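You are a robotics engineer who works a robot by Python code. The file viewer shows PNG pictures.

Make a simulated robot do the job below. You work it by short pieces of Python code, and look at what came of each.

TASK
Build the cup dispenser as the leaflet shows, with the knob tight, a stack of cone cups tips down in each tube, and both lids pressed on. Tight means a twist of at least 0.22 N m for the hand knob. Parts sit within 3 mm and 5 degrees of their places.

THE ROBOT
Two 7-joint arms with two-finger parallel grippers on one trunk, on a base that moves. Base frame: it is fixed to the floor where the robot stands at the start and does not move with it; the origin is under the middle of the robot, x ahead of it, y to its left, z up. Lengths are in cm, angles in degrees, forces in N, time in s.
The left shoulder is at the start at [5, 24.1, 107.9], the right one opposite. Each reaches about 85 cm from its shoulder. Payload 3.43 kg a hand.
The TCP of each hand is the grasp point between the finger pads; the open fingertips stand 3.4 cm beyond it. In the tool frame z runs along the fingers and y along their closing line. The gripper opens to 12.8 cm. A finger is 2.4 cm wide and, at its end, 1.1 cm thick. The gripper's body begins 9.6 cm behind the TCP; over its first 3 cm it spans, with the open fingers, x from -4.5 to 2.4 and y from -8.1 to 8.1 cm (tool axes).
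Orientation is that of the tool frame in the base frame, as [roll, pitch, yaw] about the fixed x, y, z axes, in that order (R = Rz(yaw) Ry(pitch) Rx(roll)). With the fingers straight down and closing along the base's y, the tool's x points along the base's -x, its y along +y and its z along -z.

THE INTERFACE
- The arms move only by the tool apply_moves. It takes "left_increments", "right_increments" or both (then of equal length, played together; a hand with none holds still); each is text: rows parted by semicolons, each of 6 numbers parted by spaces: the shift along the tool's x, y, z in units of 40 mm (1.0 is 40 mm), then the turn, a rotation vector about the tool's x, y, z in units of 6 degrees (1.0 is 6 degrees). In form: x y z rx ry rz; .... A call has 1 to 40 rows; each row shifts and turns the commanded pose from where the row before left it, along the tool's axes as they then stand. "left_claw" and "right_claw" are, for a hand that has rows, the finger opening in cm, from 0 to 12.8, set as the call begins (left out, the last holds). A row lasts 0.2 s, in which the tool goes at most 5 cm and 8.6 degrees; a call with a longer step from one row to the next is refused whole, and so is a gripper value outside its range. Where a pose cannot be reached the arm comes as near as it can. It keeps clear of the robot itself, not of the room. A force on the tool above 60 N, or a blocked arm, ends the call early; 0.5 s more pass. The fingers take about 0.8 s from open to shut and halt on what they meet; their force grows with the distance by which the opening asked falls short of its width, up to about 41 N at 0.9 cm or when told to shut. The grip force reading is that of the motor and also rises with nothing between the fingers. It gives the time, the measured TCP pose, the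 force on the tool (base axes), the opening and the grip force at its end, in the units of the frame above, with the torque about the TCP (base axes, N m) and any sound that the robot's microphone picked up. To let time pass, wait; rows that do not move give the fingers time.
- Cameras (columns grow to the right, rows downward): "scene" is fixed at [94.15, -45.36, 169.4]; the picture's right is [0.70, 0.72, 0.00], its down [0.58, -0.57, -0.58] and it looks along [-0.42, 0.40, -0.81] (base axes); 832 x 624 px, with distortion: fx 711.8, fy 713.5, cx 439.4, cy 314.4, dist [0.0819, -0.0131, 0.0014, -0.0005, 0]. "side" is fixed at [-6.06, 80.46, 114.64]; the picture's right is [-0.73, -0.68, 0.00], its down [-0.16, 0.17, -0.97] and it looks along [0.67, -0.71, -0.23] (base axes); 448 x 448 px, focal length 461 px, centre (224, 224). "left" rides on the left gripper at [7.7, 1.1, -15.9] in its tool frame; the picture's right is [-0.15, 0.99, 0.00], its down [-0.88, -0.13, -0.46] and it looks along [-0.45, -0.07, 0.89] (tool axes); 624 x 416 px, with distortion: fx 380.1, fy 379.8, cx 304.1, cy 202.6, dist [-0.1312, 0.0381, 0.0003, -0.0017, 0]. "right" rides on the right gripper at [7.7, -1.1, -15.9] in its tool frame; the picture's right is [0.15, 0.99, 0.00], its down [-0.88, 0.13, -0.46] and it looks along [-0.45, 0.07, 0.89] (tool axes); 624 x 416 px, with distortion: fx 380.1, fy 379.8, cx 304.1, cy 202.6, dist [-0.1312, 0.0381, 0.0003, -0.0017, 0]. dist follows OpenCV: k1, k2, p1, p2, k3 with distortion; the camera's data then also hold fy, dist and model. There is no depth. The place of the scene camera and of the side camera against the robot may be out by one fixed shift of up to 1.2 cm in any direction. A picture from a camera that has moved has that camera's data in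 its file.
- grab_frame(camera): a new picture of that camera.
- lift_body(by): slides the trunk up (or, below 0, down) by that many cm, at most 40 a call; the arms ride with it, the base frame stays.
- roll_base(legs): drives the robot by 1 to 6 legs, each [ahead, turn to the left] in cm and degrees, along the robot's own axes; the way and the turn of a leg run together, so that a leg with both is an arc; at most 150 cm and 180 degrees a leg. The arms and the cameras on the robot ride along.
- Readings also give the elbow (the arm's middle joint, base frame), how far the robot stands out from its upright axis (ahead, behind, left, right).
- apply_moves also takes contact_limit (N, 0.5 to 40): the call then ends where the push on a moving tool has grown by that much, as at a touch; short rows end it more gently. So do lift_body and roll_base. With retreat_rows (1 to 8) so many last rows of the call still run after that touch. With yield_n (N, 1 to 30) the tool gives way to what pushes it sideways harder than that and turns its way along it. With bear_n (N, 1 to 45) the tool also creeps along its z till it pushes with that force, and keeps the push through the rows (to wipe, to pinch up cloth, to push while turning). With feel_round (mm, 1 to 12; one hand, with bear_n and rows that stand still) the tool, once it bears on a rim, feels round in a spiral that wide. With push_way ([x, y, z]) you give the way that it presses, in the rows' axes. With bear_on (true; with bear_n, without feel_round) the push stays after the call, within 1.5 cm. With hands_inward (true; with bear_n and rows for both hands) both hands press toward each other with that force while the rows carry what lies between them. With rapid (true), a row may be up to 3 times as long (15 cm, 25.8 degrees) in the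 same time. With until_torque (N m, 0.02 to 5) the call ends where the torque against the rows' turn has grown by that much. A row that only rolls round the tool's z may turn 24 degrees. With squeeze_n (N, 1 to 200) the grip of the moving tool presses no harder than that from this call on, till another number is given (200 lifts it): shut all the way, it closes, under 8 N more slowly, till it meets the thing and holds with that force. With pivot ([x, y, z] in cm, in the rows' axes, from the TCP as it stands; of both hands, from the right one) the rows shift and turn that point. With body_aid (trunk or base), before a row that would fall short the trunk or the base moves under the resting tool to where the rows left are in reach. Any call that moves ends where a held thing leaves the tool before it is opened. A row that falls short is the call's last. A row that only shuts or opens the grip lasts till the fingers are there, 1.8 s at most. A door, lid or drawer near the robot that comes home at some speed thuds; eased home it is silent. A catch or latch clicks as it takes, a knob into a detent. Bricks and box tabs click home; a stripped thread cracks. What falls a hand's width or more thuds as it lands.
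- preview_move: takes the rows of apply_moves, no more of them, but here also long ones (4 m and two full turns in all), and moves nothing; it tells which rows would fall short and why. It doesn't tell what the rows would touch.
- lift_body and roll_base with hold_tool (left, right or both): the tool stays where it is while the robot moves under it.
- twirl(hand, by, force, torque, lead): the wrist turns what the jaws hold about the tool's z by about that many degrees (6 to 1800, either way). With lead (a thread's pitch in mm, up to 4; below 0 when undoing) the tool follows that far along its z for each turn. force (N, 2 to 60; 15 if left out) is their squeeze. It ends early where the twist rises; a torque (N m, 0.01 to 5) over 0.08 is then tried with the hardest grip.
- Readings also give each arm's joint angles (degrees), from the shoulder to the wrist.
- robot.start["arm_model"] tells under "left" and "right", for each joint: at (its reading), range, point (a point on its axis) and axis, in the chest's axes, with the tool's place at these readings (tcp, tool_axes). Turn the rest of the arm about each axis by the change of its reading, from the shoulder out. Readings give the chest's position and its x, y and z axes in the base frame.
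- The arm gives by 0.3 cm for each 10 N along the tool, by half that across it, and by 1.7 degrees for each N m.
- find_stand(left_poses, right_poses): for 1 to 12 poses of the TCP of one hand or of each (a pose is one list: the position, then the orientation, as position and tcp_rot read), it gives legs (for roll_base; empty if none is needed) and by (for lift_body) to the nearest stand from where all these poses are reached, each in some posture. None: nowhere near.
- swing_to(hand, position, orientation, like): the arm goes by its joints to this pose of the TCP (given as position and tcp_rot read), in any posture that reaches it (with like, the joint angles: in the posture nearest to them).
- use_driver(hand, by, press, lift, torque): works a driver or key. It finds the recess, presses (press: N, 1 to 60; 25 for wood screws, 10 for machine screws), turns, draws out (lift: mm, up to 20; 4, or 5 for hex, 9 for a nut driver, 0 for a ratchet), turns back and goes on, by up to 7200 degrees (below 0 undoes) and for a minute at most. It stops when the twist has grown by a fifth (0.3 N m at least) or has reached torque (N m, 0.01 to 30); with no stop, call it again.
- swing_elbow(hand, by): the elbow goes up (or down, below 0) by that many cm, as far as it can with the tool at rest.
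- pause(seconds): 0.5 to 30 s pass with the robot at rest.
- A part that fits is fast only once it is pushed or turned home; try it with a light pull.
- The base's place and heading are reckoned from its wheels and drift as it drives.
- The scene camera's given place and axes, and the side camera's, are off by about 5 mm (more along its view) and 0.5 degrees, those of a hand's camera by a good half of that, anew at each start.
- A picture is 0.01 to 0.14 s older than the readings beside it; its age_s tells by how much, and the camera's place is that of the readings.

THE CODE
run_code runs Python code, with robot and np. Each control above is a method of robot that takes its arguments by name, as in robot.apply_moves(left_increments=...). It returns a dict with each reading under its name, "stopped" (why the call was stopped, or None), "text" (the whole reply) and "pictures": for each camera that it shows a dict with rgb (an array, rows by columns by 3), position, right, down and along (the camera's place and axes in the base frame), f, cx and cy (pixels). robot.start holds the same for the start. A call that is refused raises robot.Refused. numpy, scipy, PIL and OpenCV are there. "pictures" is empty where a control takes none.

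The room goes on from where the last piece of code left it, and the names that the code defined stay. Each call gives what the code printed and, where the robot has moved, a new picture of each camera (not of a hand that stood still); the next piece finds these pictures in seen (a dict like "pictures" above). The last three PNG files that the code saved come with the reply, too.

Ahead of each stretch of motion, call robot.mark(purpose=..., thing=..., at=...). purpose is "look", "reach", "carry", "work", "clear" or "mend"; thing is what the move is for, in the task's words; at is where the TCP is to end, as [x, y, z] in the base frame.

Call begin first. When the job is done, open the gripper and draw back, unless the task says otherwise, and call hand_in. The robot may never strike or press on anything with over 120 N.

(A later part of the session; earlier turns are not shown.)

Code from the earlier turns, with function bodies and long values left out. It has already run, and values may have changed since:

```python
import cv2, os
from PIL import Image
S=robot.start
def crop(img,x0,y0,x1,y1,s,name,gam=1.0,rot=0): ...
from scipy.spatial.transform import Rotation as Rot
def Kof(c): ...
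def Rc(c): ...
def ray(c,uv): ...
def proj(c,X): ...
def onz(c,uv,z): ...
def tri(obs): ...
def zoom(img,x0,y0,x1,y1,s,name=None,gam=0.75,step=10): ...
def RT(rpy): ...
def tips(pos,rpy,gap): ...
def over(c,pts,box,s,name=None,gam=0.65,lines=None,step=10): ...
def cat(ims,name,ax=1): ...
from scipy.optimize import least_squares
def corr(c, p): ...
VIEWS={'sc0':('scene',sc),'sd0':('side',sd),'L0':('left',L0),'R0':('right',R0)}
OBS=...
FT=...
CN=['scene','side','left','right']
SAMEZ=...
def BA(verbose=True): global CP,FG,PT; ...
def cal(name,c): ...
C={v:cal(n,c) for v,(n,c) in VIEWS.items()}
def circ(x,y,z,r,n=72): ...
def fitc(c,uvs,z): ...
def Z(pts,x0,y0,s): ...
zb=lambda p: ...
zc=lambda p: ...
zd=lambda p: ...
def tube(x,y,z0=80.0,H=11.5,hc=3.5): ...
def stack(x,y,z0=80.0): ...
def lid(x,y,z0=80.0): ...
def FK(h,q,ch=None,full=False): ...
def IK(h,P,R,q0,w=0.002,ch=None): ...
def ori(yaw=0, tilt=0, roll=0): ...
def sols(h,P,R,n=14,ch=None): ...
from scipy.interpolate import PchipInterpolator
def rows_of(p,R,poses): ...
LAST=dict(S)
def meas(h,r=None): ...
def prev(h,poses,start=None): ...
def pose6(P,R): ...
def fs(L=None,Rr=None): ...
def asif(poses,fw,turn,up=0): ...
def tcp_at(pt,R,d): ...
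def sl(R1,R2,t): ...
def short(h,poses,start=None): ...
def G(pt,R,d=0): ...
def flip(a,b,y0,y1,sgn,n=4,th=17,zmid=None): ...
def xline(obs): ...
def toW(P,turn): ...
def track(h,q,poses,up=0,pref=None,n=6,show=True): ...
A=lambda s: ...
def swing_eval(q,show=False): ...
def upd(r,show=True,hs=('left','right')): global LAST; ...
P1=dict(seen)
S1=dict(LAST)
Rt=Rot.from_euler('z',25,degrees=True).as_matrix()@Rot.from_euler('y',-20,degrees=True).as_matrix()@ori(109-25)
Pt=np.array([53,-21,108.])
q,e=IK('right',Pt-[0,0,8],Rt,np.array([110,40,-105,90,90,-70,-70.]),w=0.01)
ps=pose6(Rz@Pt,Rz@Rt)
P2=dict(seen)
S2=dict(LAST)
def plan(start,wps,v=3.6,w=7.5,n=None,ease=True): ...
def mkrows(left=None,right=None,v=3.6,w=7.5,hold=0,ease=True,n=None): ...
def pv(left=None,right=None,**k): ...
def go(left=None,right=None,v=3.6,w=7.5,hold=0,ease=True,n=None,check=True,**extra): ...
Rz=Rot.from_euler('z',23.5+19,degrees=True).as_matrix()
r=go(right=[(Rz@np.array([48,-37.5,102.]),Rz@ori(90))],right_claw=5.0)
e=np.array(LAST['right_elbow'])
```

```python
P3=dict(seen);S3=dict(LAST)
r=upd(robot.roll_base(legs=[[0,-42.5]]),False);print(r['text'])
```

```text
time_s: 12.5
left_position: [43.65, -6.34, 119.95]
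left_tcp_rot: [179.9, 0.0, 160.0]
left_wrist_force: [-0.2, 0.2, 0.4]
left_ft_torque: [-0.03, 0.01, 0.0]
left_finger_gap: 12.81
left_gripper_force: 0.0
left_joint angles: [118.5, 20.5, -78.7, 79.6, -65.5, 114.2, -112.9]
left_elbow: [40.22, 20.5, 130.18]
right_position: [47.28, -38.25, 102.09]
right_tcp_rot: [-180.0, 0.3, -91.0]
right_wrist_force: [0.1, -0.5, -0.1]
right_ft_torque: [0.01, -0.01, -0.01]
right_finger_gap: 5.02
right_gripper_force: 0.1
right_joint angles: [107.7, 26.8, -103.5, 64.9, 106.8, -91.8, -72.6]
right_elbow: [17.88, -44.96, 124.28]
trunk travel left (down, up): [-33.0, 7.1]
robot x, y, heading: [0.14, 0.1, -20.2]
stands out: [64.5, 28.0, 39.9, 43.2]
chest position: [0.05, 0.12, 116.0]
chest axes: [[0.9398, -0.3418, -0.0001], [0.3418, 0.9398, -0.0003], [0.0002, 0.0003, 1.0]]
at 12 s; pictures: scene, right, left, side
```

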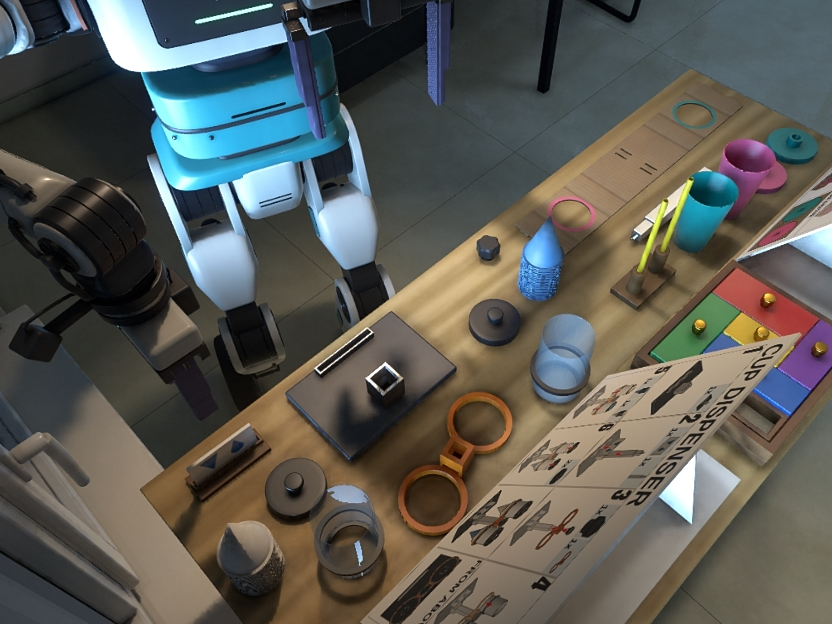

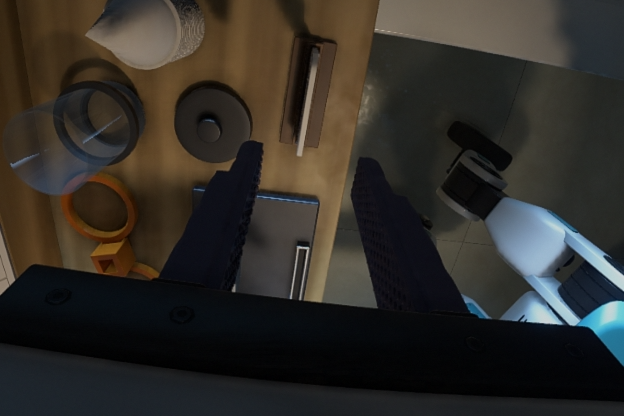

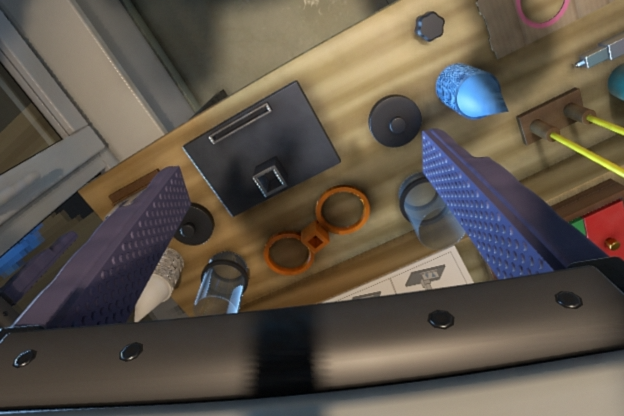

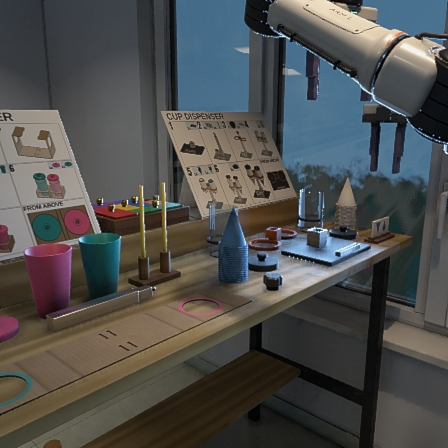

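```python
P4=dict(seen);S4=dict(LAST)
TILES={}
def tiles(key,c,pts,name,hw=12,s=8,cols=7,gam=None):
    ims=[];TILES[key]=[]
    H,W=c['rgb'].shape[:2];pad=np.pad(c['rgb'],((hw,hw),(hw,hw),(0,0)))
    for n,X in pts.items():
        if (np.array(X)-c['position'])@c['along']<3: continue
        p=proj(c,X)
        if not(2<p[0]<W-2 and 2<p[1]<H-2): continue
        if np.linalg.norm(ray(c,p)-(X-c['position'])/np.linalg.norm(X-c['position']))>0.01: continue
        u,v=int(round(p[0])),int(round(p[1]))
        t=pad[v:v+2*hw+1,u:u+2*hw+1].astype(float)
        lo,hi=np.percentile(t,1),np.percentile(t,99.5);t=np.clip((t-lo)/(hi-lo+1),0,1)**0.75*255
        t=np.ascontiguousarray(cv2.resize(t.astype(np.uint8),None,fx=s,fy=s,interpolation=cv2.INTER_CUBIC))
        q=((p-[u-hw,v-hw]+.5)*s).astype(int);cv2.circle(t,tuple(int(a) for a in q),2,(255,0,0),-1)
        cv2.putText(t,n,(3,14),0,0.5,(255,255,0),1);t[:,-1]=255;t[-1]=255
        ims.append(t);TILES[key].append((n,u-hw,v-hw))
    T=(2*hw+1)*s;rows=-(-len(ims)//cols);o=np.zeros((rows*T,cols*T,3),np.uint8)
    for i,t in enumerate(ims):o[i//cols*T:i//cols*T+T,i%cols*T:i%cols*T+T]=t
    Image.fromarray(o).save(name);TILES[key]=(TILES[key],T,s,cols)
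def picks(key,L):
    lst,T,s,cols=TILES[key];out={}
    for X,Y in L:
        n,u0,v0=lst[int(Y//T)*cols+int(X//T)];out[n]=(u0+(X%T)/s-.5,v0+(Y%T)/s-.5)
    return out
tiles('L4',cal('left',P4['left']),PT,'a.png')
tiles('R4',cal('right',P4['right']),PT,'b.png')
tiles('R3',cal('right',P3['right']),PT,'c.png')
```

```text
at 12 s; pictures: a.png, b.png, c.png
```

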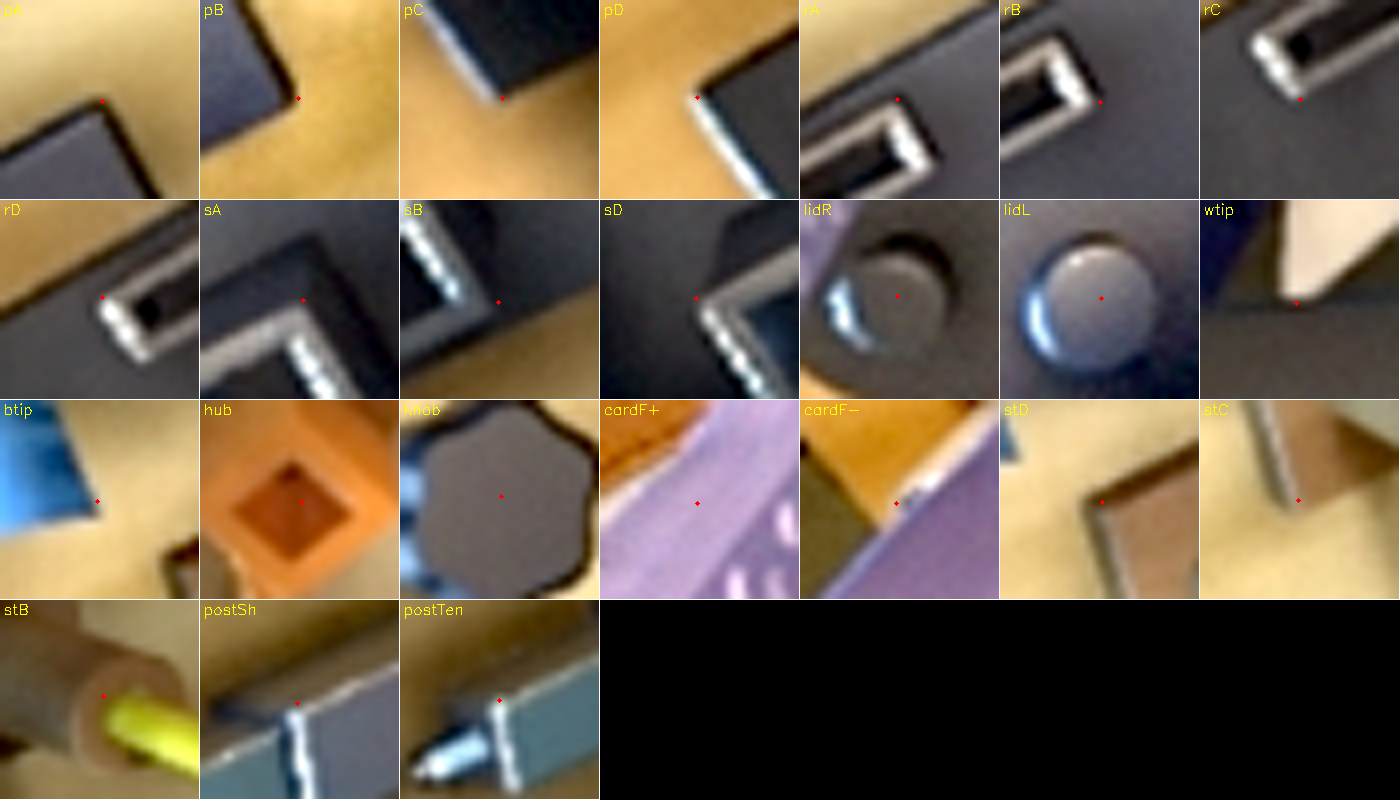

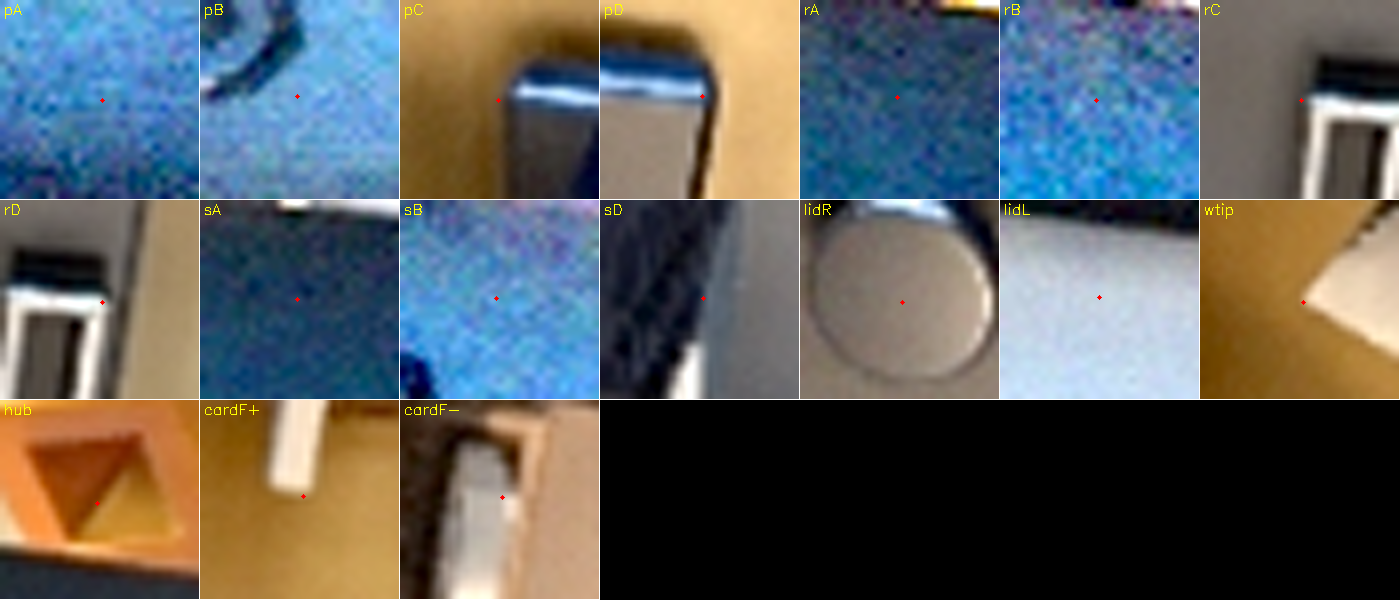

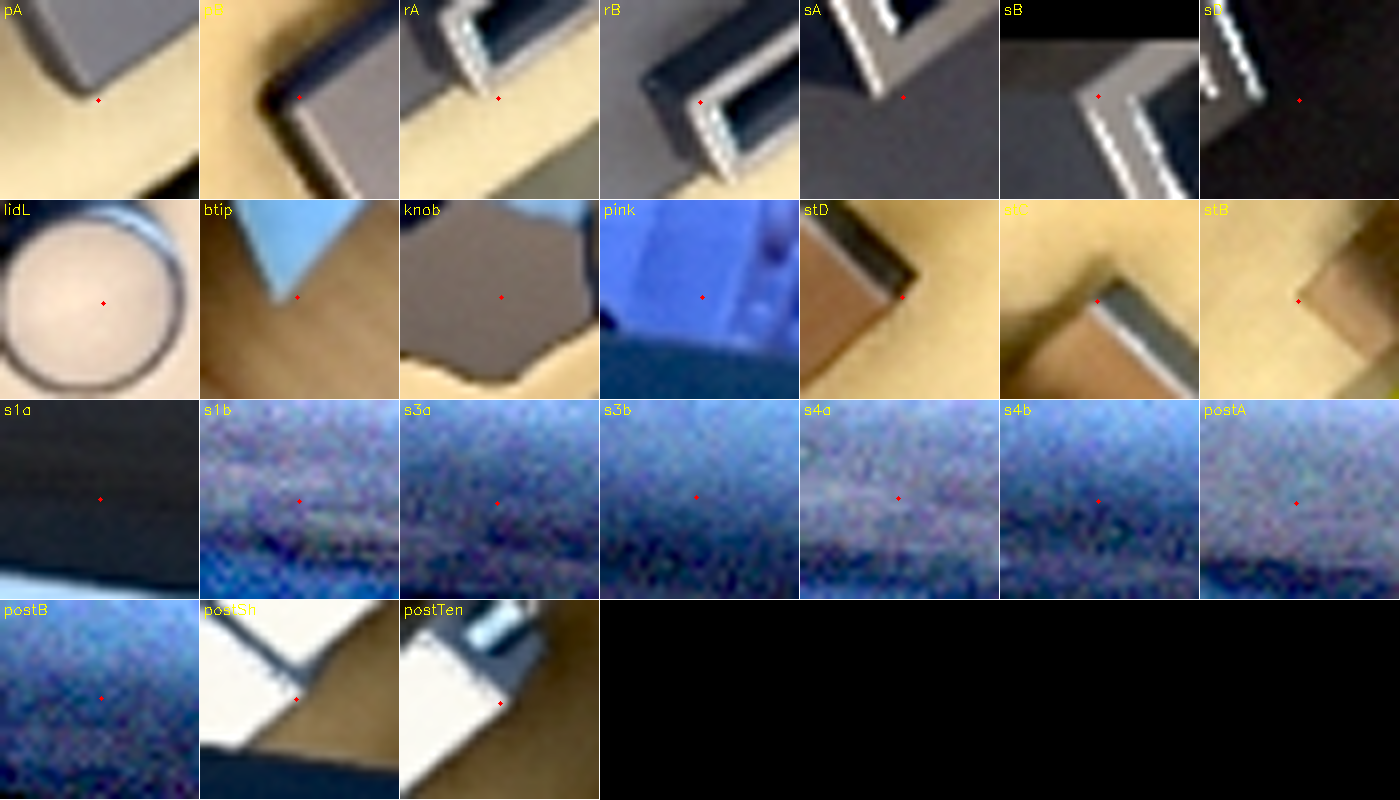

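```python
def addobs(v,d):
    for n,uv in d.items(): OBS.setdefault(n,{})[v]=uv
VIEWS.update(L4=('left',P4['left']),R4=('right',P4['right']),R3=('right',P3['right']))
addobs('L4',picks('L4',[(98,106),(294,103),(497,104),(693,97),(896,102),(1097,104),(1294,101),(98,300),(301,305),(491,306),(694,306),(892,305),(1097,307),(1294,301),(97,514),(292,512),(499,508),(1095,508),(1293,514),(294,709),(497,707)]))
addobs('R4',picks('R4',[(509,87),(709,89),(1310,94),(108,291),(901,298),(1304,299),(104,489),(311,493),(505,495)]))
addobs('R3',picks('R3',[(87,92),(291,104),(484,95),(686,103),(879,99),(1075,97),(1268,101),(88,301),(277,303),(889,304),(1092,304),(1297,295),(305,691),(509,704)]))
tiles('L1',cal('left',P1['left']),PT,'a.png')
tiles('R1',cal('right',P1['right']),PT,'b.png')
tiles('R2',cal('right',P2['right']),PT,'c.png')
```

```text
at 12 s; pictures: a.png, b.png, c.png
```

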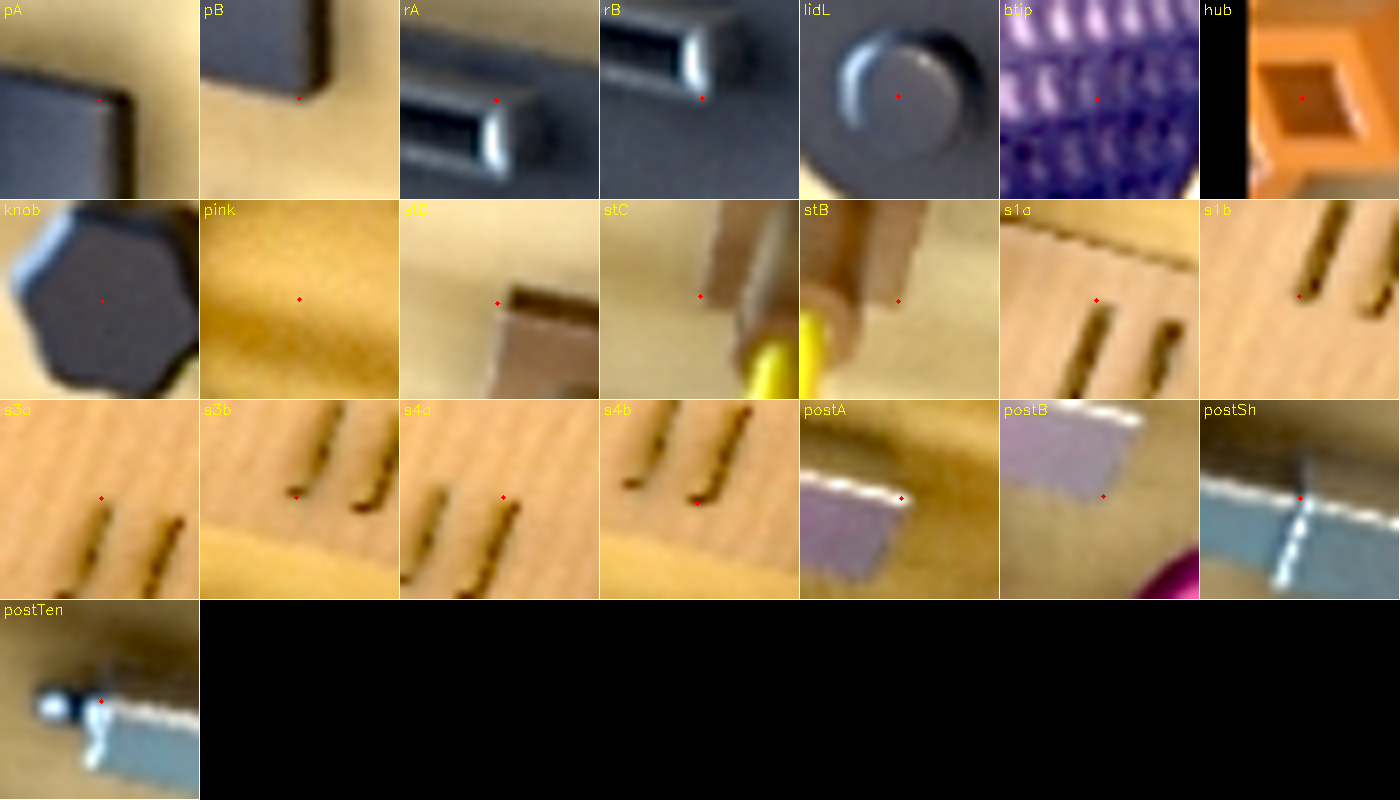

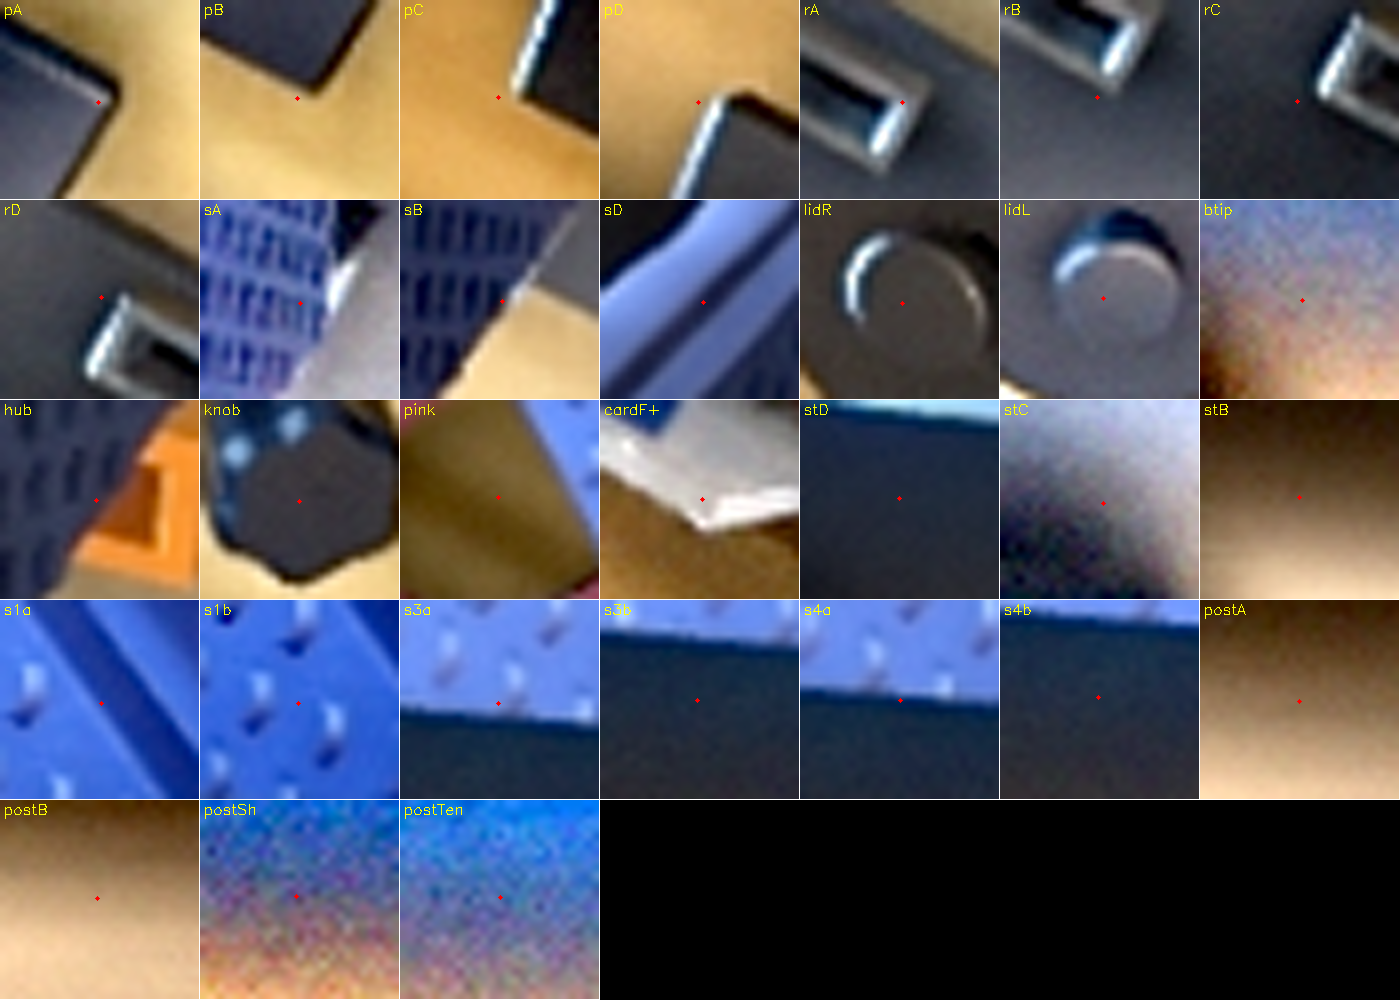

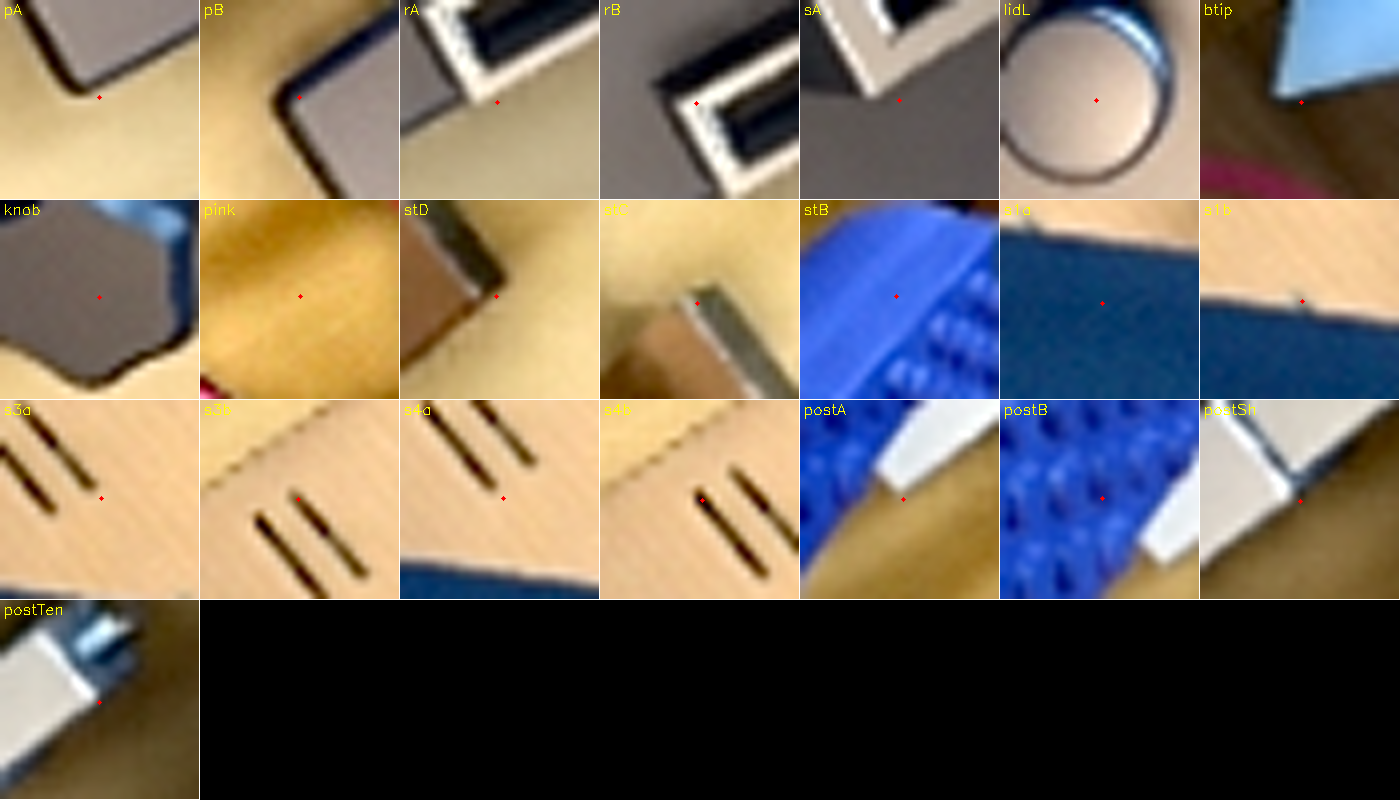

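```python
VIEWS.update(L1=('left',P1['left']),R1=('right',P1['right']),R2=('right',P2['right']))
addobs('L1',picks('L1',[(112,101),(311,97),(507,103),(711,101),(907,102),(1307,100),(108,305),(503,309),(703,306),(899,306),(1103,307),(1307,298),(108,503),(296,493),(513,503),(700,502),(909,502),(1101,504),(1304,498),(99,703)]))
addobs('R1',picks('R1',[(114,101),(311,94),(512,96),(721,95),(912,98),(1113,92),(1316,97),(124,295),(921,305),(1117,300),(309,503),(708,503)]))
addobs('R2',picks('R2',[(82,91),(288,101),(475,102),(672,104),(871,99),(1080,100),(1276,97),(82,296),(478,297),(682,298),(94,489),(294,494),(495,489),(697,492),(899,494),(1293,493),(97,698)]))
STAND=dict(L0=0,R0=0,sc0=0,sd0=0,L1=1,R1=1,R2=1,R3=1)
RD=dict(L0=S,R0=S,L1=S1,R1=S1,R2=S2,R3=S3,L4=S4,R4=S4)
def camtool(h):
    ps=[];Rs=[]
    for v,(n,c) in VIEWS.items():
        if n==h and v in RD:
            p,R=meas(h,RD[v]);ps.append(R.T@(c['position']-p));Rs.append(Rc(c)@R)
    Rm=Rot.from_matrix(np.array(Rs)).mean().as_matrix()
    d=dict(VIEWS['L0'][1]);d['position']=np.mean(ps,0);d['right'],d['down'],d['along']=Rm
    return d,np.std(ps,0),np.degrees((Rot.from_matrix(np.array(Rs))*Rot.from_matrix(Rm).inv()).as_rotvec()).std(0)
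CT={}
for h in('left','right'):
    CT[h],a,b=camtool(h);print(h,CT[h]['position'],a,b)
def odo(c,o):
    Rz=Rot.from_euler('z',o[2],degrees=True).as_matrix();d=dict(c)
    d['position']=Rz@c['position']+[o[0],o[1],0]
    for k in('right','down','along'):d[k]=Rz@c[k]
    return d
FTH=[('left',12.8,1,-1,(179,165)),('left',12.8,-1,-1,(190,204)),('left',12.8,1,1,(422,130.3)),('left',12.8,-1,1,(422.3,171.5)),('right',12.8,1,-1,(189.3,132.3)),('right',12.8,1,1,(428,166.5)),('right',12.8,-1,1,(415.8,204.5))]
FTF=[(v,0,p,q,g,sx,sy,uv) for v,p,q,g,sx,sy,uv in FT if v in('sc0','sd0')]
def fproj(c,X):
    Xc=(np.asarray(X,float).reshape(-1,3)-c['position'])@Rc(c).T;x=Xc[:,0]/Xc[:,2];y=Xc[:,1]/Xc[:,2];r2=x*x+y*y
    k1,k2,p1,p2,_=c.get('dist',np.zeros(5));g=1+k1*r2+k2*r2*r2
    return np.c_[c['f']*(x*g+2*p1*x*y+p2*(r2+2*x*x))+c['cx'],c.get('fy',c['f'])*(y*g+p1*(r2+2*y*y)+2*p2*x*y)+c['cy']]
def BA2(verbose=True):
    global CP,PT,FG,C,OD
    names=[n for n in OBS if len(OBS[n])>1];hv=[v for v,(n,c) in VIEWS.items() if n in('left','right')]
    X0=[PT[n] if n in PT else tri([(cal(*VIEWS[v]),uv) for v,uv in OBS[n].items()])[0] for n in names]
    x0=np.r_[np.concatenate([CP[n] for n in CN]),FG,np.zeros(6),np.zeros(6*len(hv)),np.concatenate(X0)];o=33+6*len(hv)
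    idx={v:[i for i,n in enumerate(names) if v in OBS[n]] for v in VIEWS};uvs={v:np.array([OBS[names[i]][v] for i in idx[v]]) for v in VIEWS}
    SZ=[[names.index(n) for n in g] for g in SAMEZ]
    def res(x,det=False):
        cp={n:x[6*i:6*i+6] for i,n in enumerate(CN)};od={0:x[27:30],1:x[30:33]};nz=dict(zip(hv,x[33:o].reshape(-1,6)))
        X=x[o:].reshape(-1,3);r=[];D={};cams={}
        for v,(n,c) in VIEWS.items():
            k=corr(c,cp[n]+(nz[v] if v in nz else 0))
            if v in STAND:k=odo(k,od[STAND[v]])
            cams[v]=k
            if idx[v]:
                e=fproj(k,X[idx[v]])-uvs[v];r.append(e.ravel()/0.55)
                if det:D.update({(names[i],v):ee.round(1) for i,ee in zip(idx[v],e)})
        tp=lambda g,sx,sy:np.array([(1.2+x[26])*sx,sy*(g/2+x[24]),3.4+x[25]])
        ct={h:corr(CT[h],cp[h]) for h in CT}
        for i,(h,g,sx,sy,uv) in enumerate(FTH):
            e=fproj(ct[h],tp(g,sx,sy))[0]-uv;r.append(e/0.7);D[('fh%d'%i,h)]=e.round(1)
        for i,(v,st,p,q,g,sx,sy,uv) in enumerate(FTF):
            Xf=np.array(p)+RT(q)@tp(g,sx,sy)
            if st in od:Xf=Rot.from_euler('z',od[st][2],degrees=True).apply(Xf)+[od[st][0],od[st][1],0]
            e=fproj(cams[v],Xf)[0]-uv;r.append(e/0.9);D[('ff%d'%i,v)]=e.round(1)
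        for n in CN:
            a,b=(0.5,0.9) if n in('scene','side') else (0.3,0.3)
            r+=[cp[n][:3]/a,cp[n][3:]/b]
        r+=[x[24:27]/[.2,.08,.05],x[27:33]/0.3,(x[33:o].reshape(-1,6)/[.12,.12,.12,.06,.06,.06]).ravel()]
        for g in SZ:r.append((X[g,2]-X[g,2].mean())/0.04)
        return (cp,dict(zip(names,X)),D,cams,od) if det else np.concatenate(r)
    s=least_squares(res,x0,loss='soft_l1',f_scale=1.5,x_scale='jac',max_nfev=25)
    CP,PT,D,C,OD=res(s.x,True);FG=s.x[24:27]
    if verbose:
        print('cost',s.cost,'fing',FG,'odo',OD)
        for n in CN:print(n,CP[n])
        for n in PT:print(n,PT[n],end='; ')
        print();print({k:v.tolist() for k,v in D.items() if abs(v).max()>1.1})
import time;t0=time.time();BA2();print(time.time()-t0)
```

```text
left [  7.75   1.29 -15.95] [0.07 0.05 0.04] [0.14 0.1  0.06]
right [  7.74  -1.09 -16.11] [0.13 0.08 0.11] [0.09 0.07 0.09]
cost 70.83212069447474 fing [ 0.06 -0.08 -0.02] odo {0: array([-0.03,  0.01, -0.11]), 1: array([-0.01, -0.24, -0.08])}
scene [ 0.49  0.11  0.32 -0.17  0.19  0.96]
side [ 0.19  0.15  0.32 -0.27  0.55 -0.12]
left [ 0.21 -0.09 -0.17 -0.02 -0.03  0.57]
right [ 0.08 -0.1   0.22 -0.28 -0.16  0.28]
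pA [44.3  -7.69 81.25]; pB [57.98 -7.58 81.27]; pC [ 58.23 -27.25  81.28]; pD [ 44.49 -27.41  81.25]; rA [ 44.73 -12.61  82.55]; rB [ 46.1  -12.53  82.57]; rC [ 46.25 -22.48  82.57]; rD [ 44.81 -22.51  82.56]; sA [ 52.39 -15.6   85.39]; sB [ 56.02 -15.51  85.39]; sD [ 52.39 -19.36  85.39]; lidR [ 56.18 -34.46  83.06]; lidL [56.2   2.28 83.07]; wtip [ 60.74 -43.55  95.62]; btip [55.68 12.66 95.63]; hub [ 67.68 -17.    83.47]; knob [45.95 11.41 82.99]; pink [49.76 27.73 80.32]; cardF+ [ 47.24 -34.23  85.86]; cardF- [ 47.09 -43.13  85.85]; stD [64.38 19.5  81.06]; stC [69.26 19.58 81.09]; stB [69.2  29.48 81.07]; s1a [45.79 44.48 80.36]; s1b [48.13 44.61 80.34]; s3a [51.15 44.59 80.35]; s3b [53.54 44.67 80.34]; s4a [51.12 46.05 80.36]; s4b [53.53 46.12 80.33]; postA [59.57 50.39 82.4 ]; postB [61.71 50.51 82.37]; postSh [59.51 33.96 82.35]; postTen [59.83 30.67 82.05]; 
{('sA', 'sd0'): [-0.0, 1.2]}
7.851679801940918
at 12 s; pictures: none, as the robot has not moved
```

```python
robot.mark(purpose='reach',thing='card',at=[47.4,-38.68,86.9])
Lw=[((51,17,113),ori(40)),((59.5,39,103),ori(87)),((60.6,42.2,97),ori(89.8))]
Rw=[((47.4,-38.68,95),ori(89)),((47.4,-38.68,86.9),ori(89))]
r=go(left=Lw,right=Rw,left_claw=4.2,right_claw=3.0)
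```

```text
t 16.9 stopped: None
  left [60.6, 42.35, 96.77] [179.8, -0.2, -90.1] F [-0.4, 0.5, 0.5] T [-0.02, -0.02, -0.02] gap 4.23 gf 0.1 
    q [120.0, 76.5, -120.2, 69.0, -83.2, 91.7, -79.3] elb [30.83, 46.13, 119.22]
  right [47.3, -38.96, 87.02] [-180.0, 0.3, -91.0] F [0.0, -0.3, -0.2] T [0.0, 0.04, 0.01] gap 2.98 gf 0.1 
    q [94.2, 27.4, -108.6, 66.7, 100.6, -76.1, -71.7] elb [18.83, -46.01, 117.5]
at 17 s; pictures: scene, right, left, side
```

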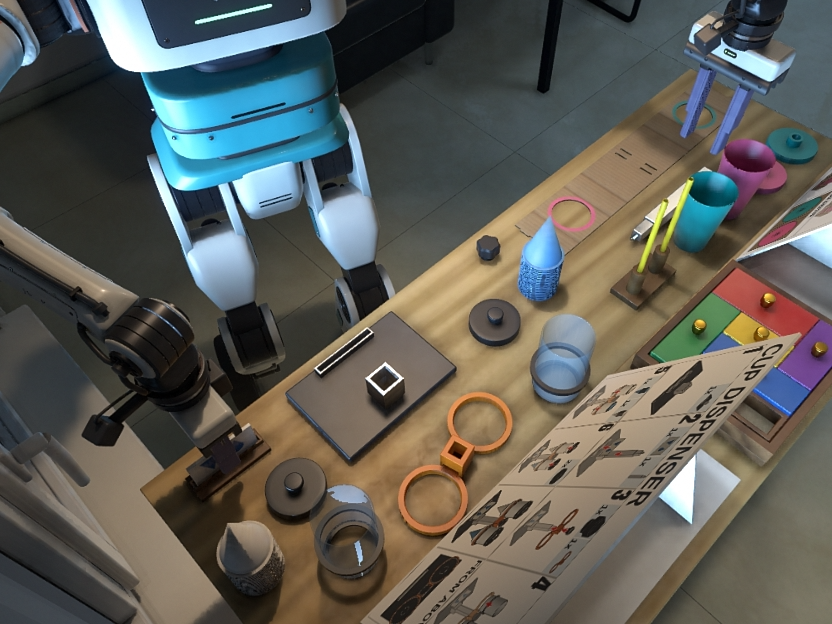

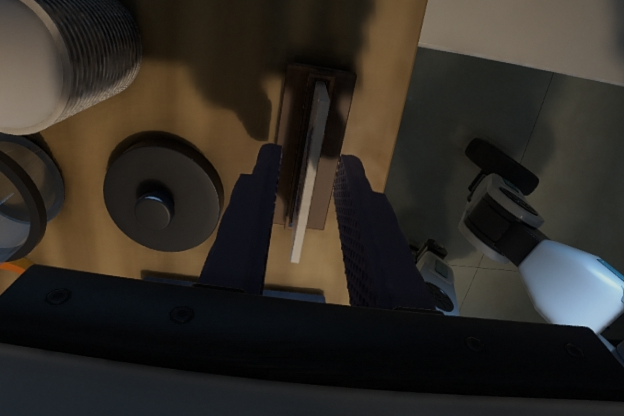

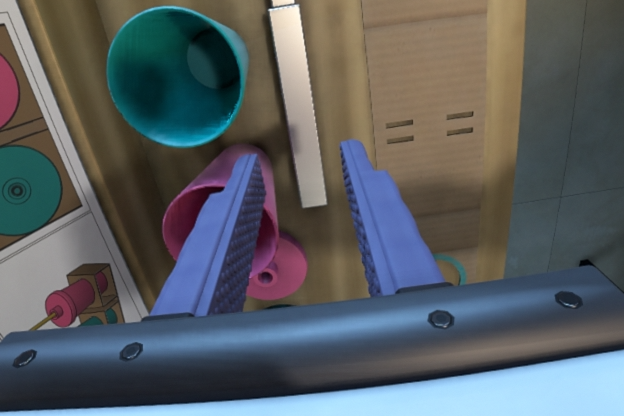

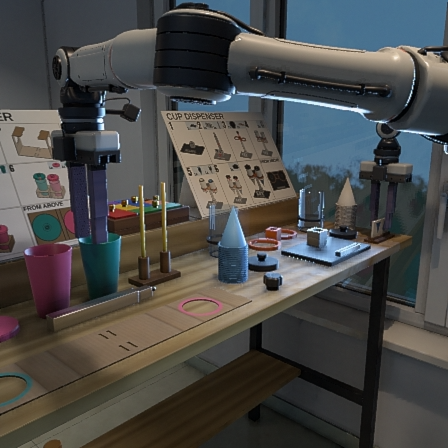

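```python
P5=dict(seen);S5=dict(LAST)
def tcp_from_cam(h,c,corrected=False):
    k=corr(CT[h],CP[h]) if corrected else CT[h]
    R=Rc(c).T@Rc(k);return c['position']-R@k['position'],R
def eul(R): return Rot.from_matrix(R).as_euler('xyz',degrees=True)
def fk_now(h,r=None):
    r=r or LAST;p,R=FK(h,np.array(r[h+'_joint angles']),np.zeros(3));A=np.array(r['chest axes']).T
    return A@p+r['chest position'],A@R
for h in('left','right'):
    p,R=tcp_from_cam(h,P5[h]);print(h,p,eul(R));p,R=fk_now(h);print('  fk',p,eul(R))
tiles('L5',cal('left',P5['left']),PT,'a.png')
tiles('R5',cal('right',P5['right']),PT,'b.png',hw=16,s=6)
cat([zoom(P5['right']['rgb'],240,55,380,290,5,None,0.5),zoom(P5['left']['rgb'],220,0,380,220,5,None,0.8)],'c.png')
```

```text
left [60.62 42.57 96.85] [179.79  -0.16 -90.21]
  fk [60.65 42.41 97.  ] [179.83  -0.19 -90.11]
right [ 47.39 -38.75  86.88] [-179.95    0.32  -90.95]
  fk [ 47.31 -38.79  87.04] [-179.94    0.38  -90.94]
at 17 s; pictures: a.png, b.png, c.png
```

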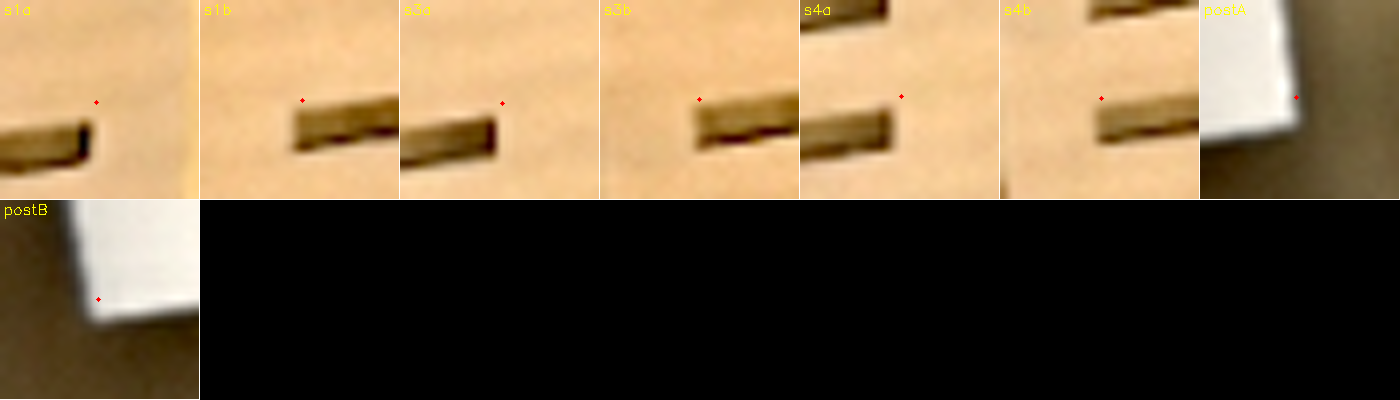

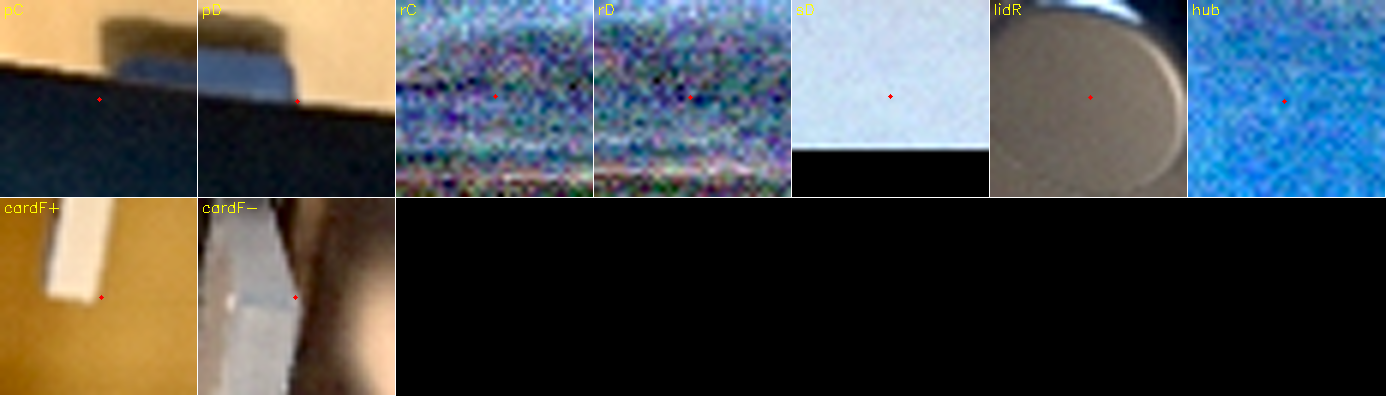

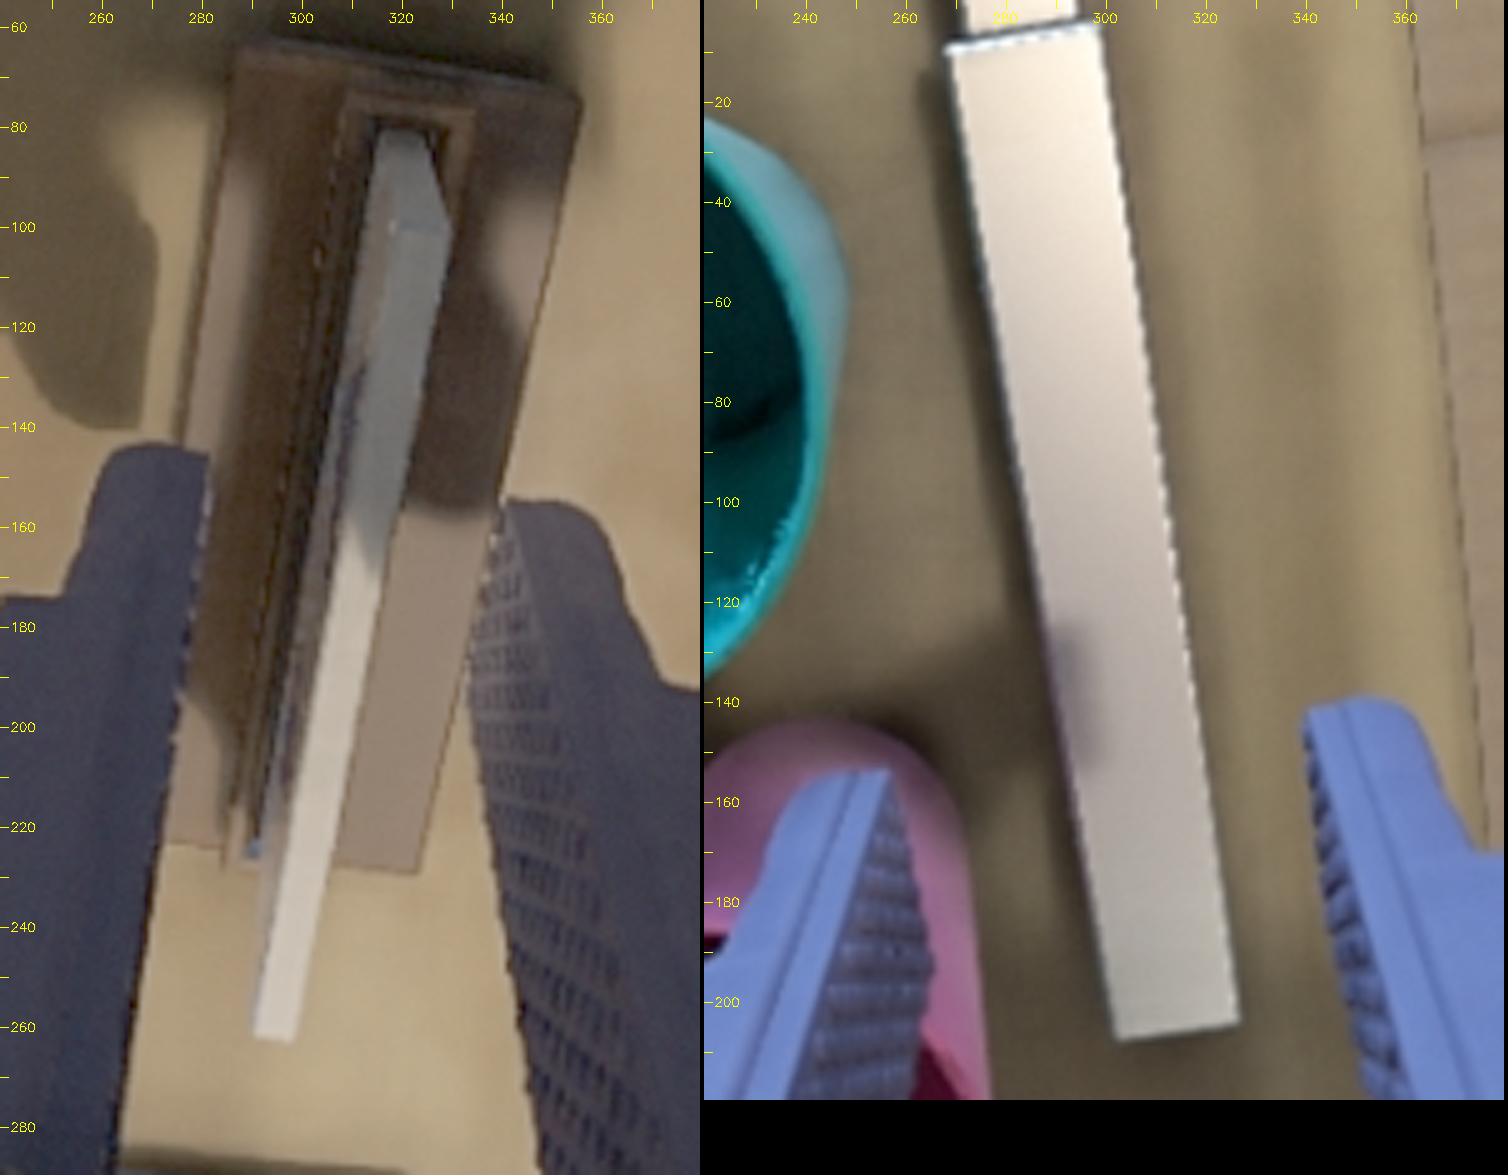

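```python
VIEWS.update(L5=('left',P5['left']),R5=('right',P5['right']));RD.update(L5=S5,R5=S5)
addobs('L5',picks('L5',[(90,140),(295,132),(496,136),(697,128),(891,129),(1097,125),(1299,126),(92,323)]))
addobs('L5',{'postSh':(298.8,4.5)})
addobs('R5',{'cardF+':(298.2,262.7),'cardF-':(330,100.7)});addobs('R5',picks('R5',[(1082,108)]))
for h in CT: CT[h]=camtool(h)[0]
BA2()
pr,Rr=tcp_from_cam('right',C['R5'],True);print('tcp R',pr,eul(Rr))
ct=onz(C['R5'],[(289.7,261.5),(298.2,262.7),(318.8,99.8),(330,100.7)],PT['cardF+'][2]);print(ct,'in tool',(ct-pr)@Rr)
pl,Rl=tcp_from_cam('left',C['L5'],True);print('tcp L',pl,eul(Rl))
print(onz(C['L5'],[(268,9),(298.8,4.5),(301.7,207.5),(326.7,204)],PT['postA'][2]))
print('teal',fitc(C['L5'],[(108,68),(248,60),(165,6),(185,147),(240,110),(130,120),(225,25)],91.4),'pink',fitc(C['L5'],[(163,225),(277,245),(200,186),(175,200),(270,215)],91.4))
```

```text
cost 78.17872455431971 fing [ 0.07 -0.08 -0.02] odo {0: array([-0.02,  0.11, -0.12]), 1: array([-0.  , -0.11, -0.07])}
scene [ 0.51  0.11  0.33 -0.17  0.19  0.81]
side [ 0.17  0.18  0.35 -0.28  0.66 -0.45]
left [ 0.21 -0.13 -0.14 -0.03 -0.09  0.51]
right [ 0.05 -0.1   0.23 -0.25 -0.17  0.26]
pA [44.29 -7.6  81.17]; pB [57.99 -7.49 81.19]; pC [ 58.25 -27.19  81.21]; pD [ 44.48 -27.35  81.18]; rA [ 44.72 -12.52  82.48]; rB [ 46.09 -12.44  82.5 ]; rC [ 46.25 -22.41  82.5 ]; rD [ 44.8  -22.45  82.49]; sA [ 52.39 -15.52  85.33]; sB [ 56.03 -15.43  85.32]; sD [ 52.39 -19.29  85.33]; lidR [ 56.22 -34.4   83.02]; lidL [56.21  2.4  83.01]; wtip [ 60.76 -43.53  95.57]; btip [55.68 12.8  95.58]; hub [ 67.73 -16.91  83.39]; knob [45.94 11.55 82.89]; pink [49.75 27.92 80.2 ]; cardF+ [ 47.25 -34.19  85.77]; cardF- [ 47.02 -43.1   85.75]; stD [64.41 19.67 80.96]; stC [69.31 19.76 80.99]; stB [69.24 29.69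 80.97]; s1a [45.75 44.75 80.23]; s1b [48.12 44.84 80.21]; s3a [51.15 44.84 80.23]; s3b [53.53 44.89 80.22]; s4a [51.13 46.31 80.23]; s4b [53.52 46.35 80.21]; postA [59.57 50.68 82.27]; postB [61.78 50.76 82.23]; postSh [59.51 34.24 82.21]; postTen [59.84 30.88 81.94]; 
{('sA', 'sd0'): [-0.0, 1.2], ('lidR', 'L0'): [0.5, 1.3]}
tcp R [ 47.37 -38.81  86.86] [-179.99    0.26  -90.92]
[[ 47.73 -34.22  85.77]
 [ 47.27 -34.2   85.77]
 [ 47.49 -43.08  85.77]
 [ 47.   -43.11  85.77]] in tool [[-4.59 -0.29  1.11]
 [-4.6   0.17  1.11]
 [ 4.27 -0.2   1.07]
 [ 4.31  0.3   1.07]]
tcp L [60.6  42.46 96.84] [179.78  -0.23 -90.15]
[[61.75 34.23 82.27]
 [59.5  34.27 82.27]
 [61.82 50.67 82.27]
 [59.56 50.67 82.27]]
teal [66.51 37.12 91.4   3.84  0.09] pink [66.7  47.27 91.4   3.75  0.02]
at 17 s; pictures: none, as the robot has not moved
```

```python
def est(h,r=None):
    r=r or LAST
    p1,R1=np.array(r[h+'_position'],float),RT(r[h+'_tcp_rot']);ps=[p1];Rs=[R1]
    if h in PICS and PICS[h][0]==r['time_s']:
        p2,R2=tcp_from_cam(h,PICS[h][1]);ps.append(p2);Rs.append(R2)
    p3,R3=fk_now(h,r)
    if np.linalg.norm(p3-p1)<0.5: ps.append(p3);Rs.append(R3)
    return np.mean(ps,0),Rot.from_matrix(np.array(Rs)).mean().as_matrix()
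PICS={h:(LAST['time_s'],P5[h]) for h in('left','right')}
_upd=upd
def upd(r,show=True,hs=('left','right')):
    for h,c in (r.get('pictures') or {}).items(): PICS[h]=(r['time_s'],c)
    return _upd(r,show,hs)
def mkrows(left=None,right=None,v=3.6,w=7.5,hold=0,ease=True,n=None):
    W={h:x for h,x in(('left',left),('right',right)) if x};st={h:est(h) for h in W}
    N=n or max(len(plan(st[h],x,v,w,ease=ease)) for h,x in W.items())
    PL={h:plan(st[h],x,v,w,N,ease) for h,x in W.items()}
    for h in PL: PL[h]+= [PL[h][-1]]*hold
    return {h+'_increments':rows_of(*st[h],PL[h]) for h in W},PL
def grip(h,gap,sq=None,n=1):
    kw={h+'_increments':'; '.join(['0 0 0 0 0 0']*n),h+'_claw':gap}
    if sq: kw['squeeze_n']=sq
    return upd(robot.apply_moves(**kw),True,[h])
r=grip('right',0,25)
robot.mark(purpose='carry',thing='card',at=[45.47,-17.6,87.3])
p,R=est('right')
r=go(right=[(p+[0,0,3.2],R),((46.3,-28,91),ori(90)),((45.465,-17.61,89.6),ori(90.68))],v=3)
print(est('right')[0],eul(est('right')[1]))
```

```text
t 18.2 stopped: None
  right [47.29, -38.95, 87.03] [-180.0, 0.3, -91.0] F [-0.3, 0.0, 0.5] T [-0.01, 0.01, -0.01] gap 0.41 gf 31.4 
    q [94.2, 27.4, -108.6, 66.7, 100.6, -76.2, -71.7] elb [18.83, -46.01, 117.5]
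t 20.9 stopped: None
  right [45.45, -17.51, 89.27] [-179.9, -0.4, -89.5] F [0.4, 0.3, 0.4] T [-0.01, 0.0, 0.02] gap 0.41 gf 25.0 
    q [97.3, 9.3, -105.7, 79.3, 99.7, -77.4, -42.6] elb [24.33, -37.91, 119.5]
[ 45.37 -17.52  89.27] [-179.9    -0.36  -89.48]
at 21 s; pictures: scene, right, side
```

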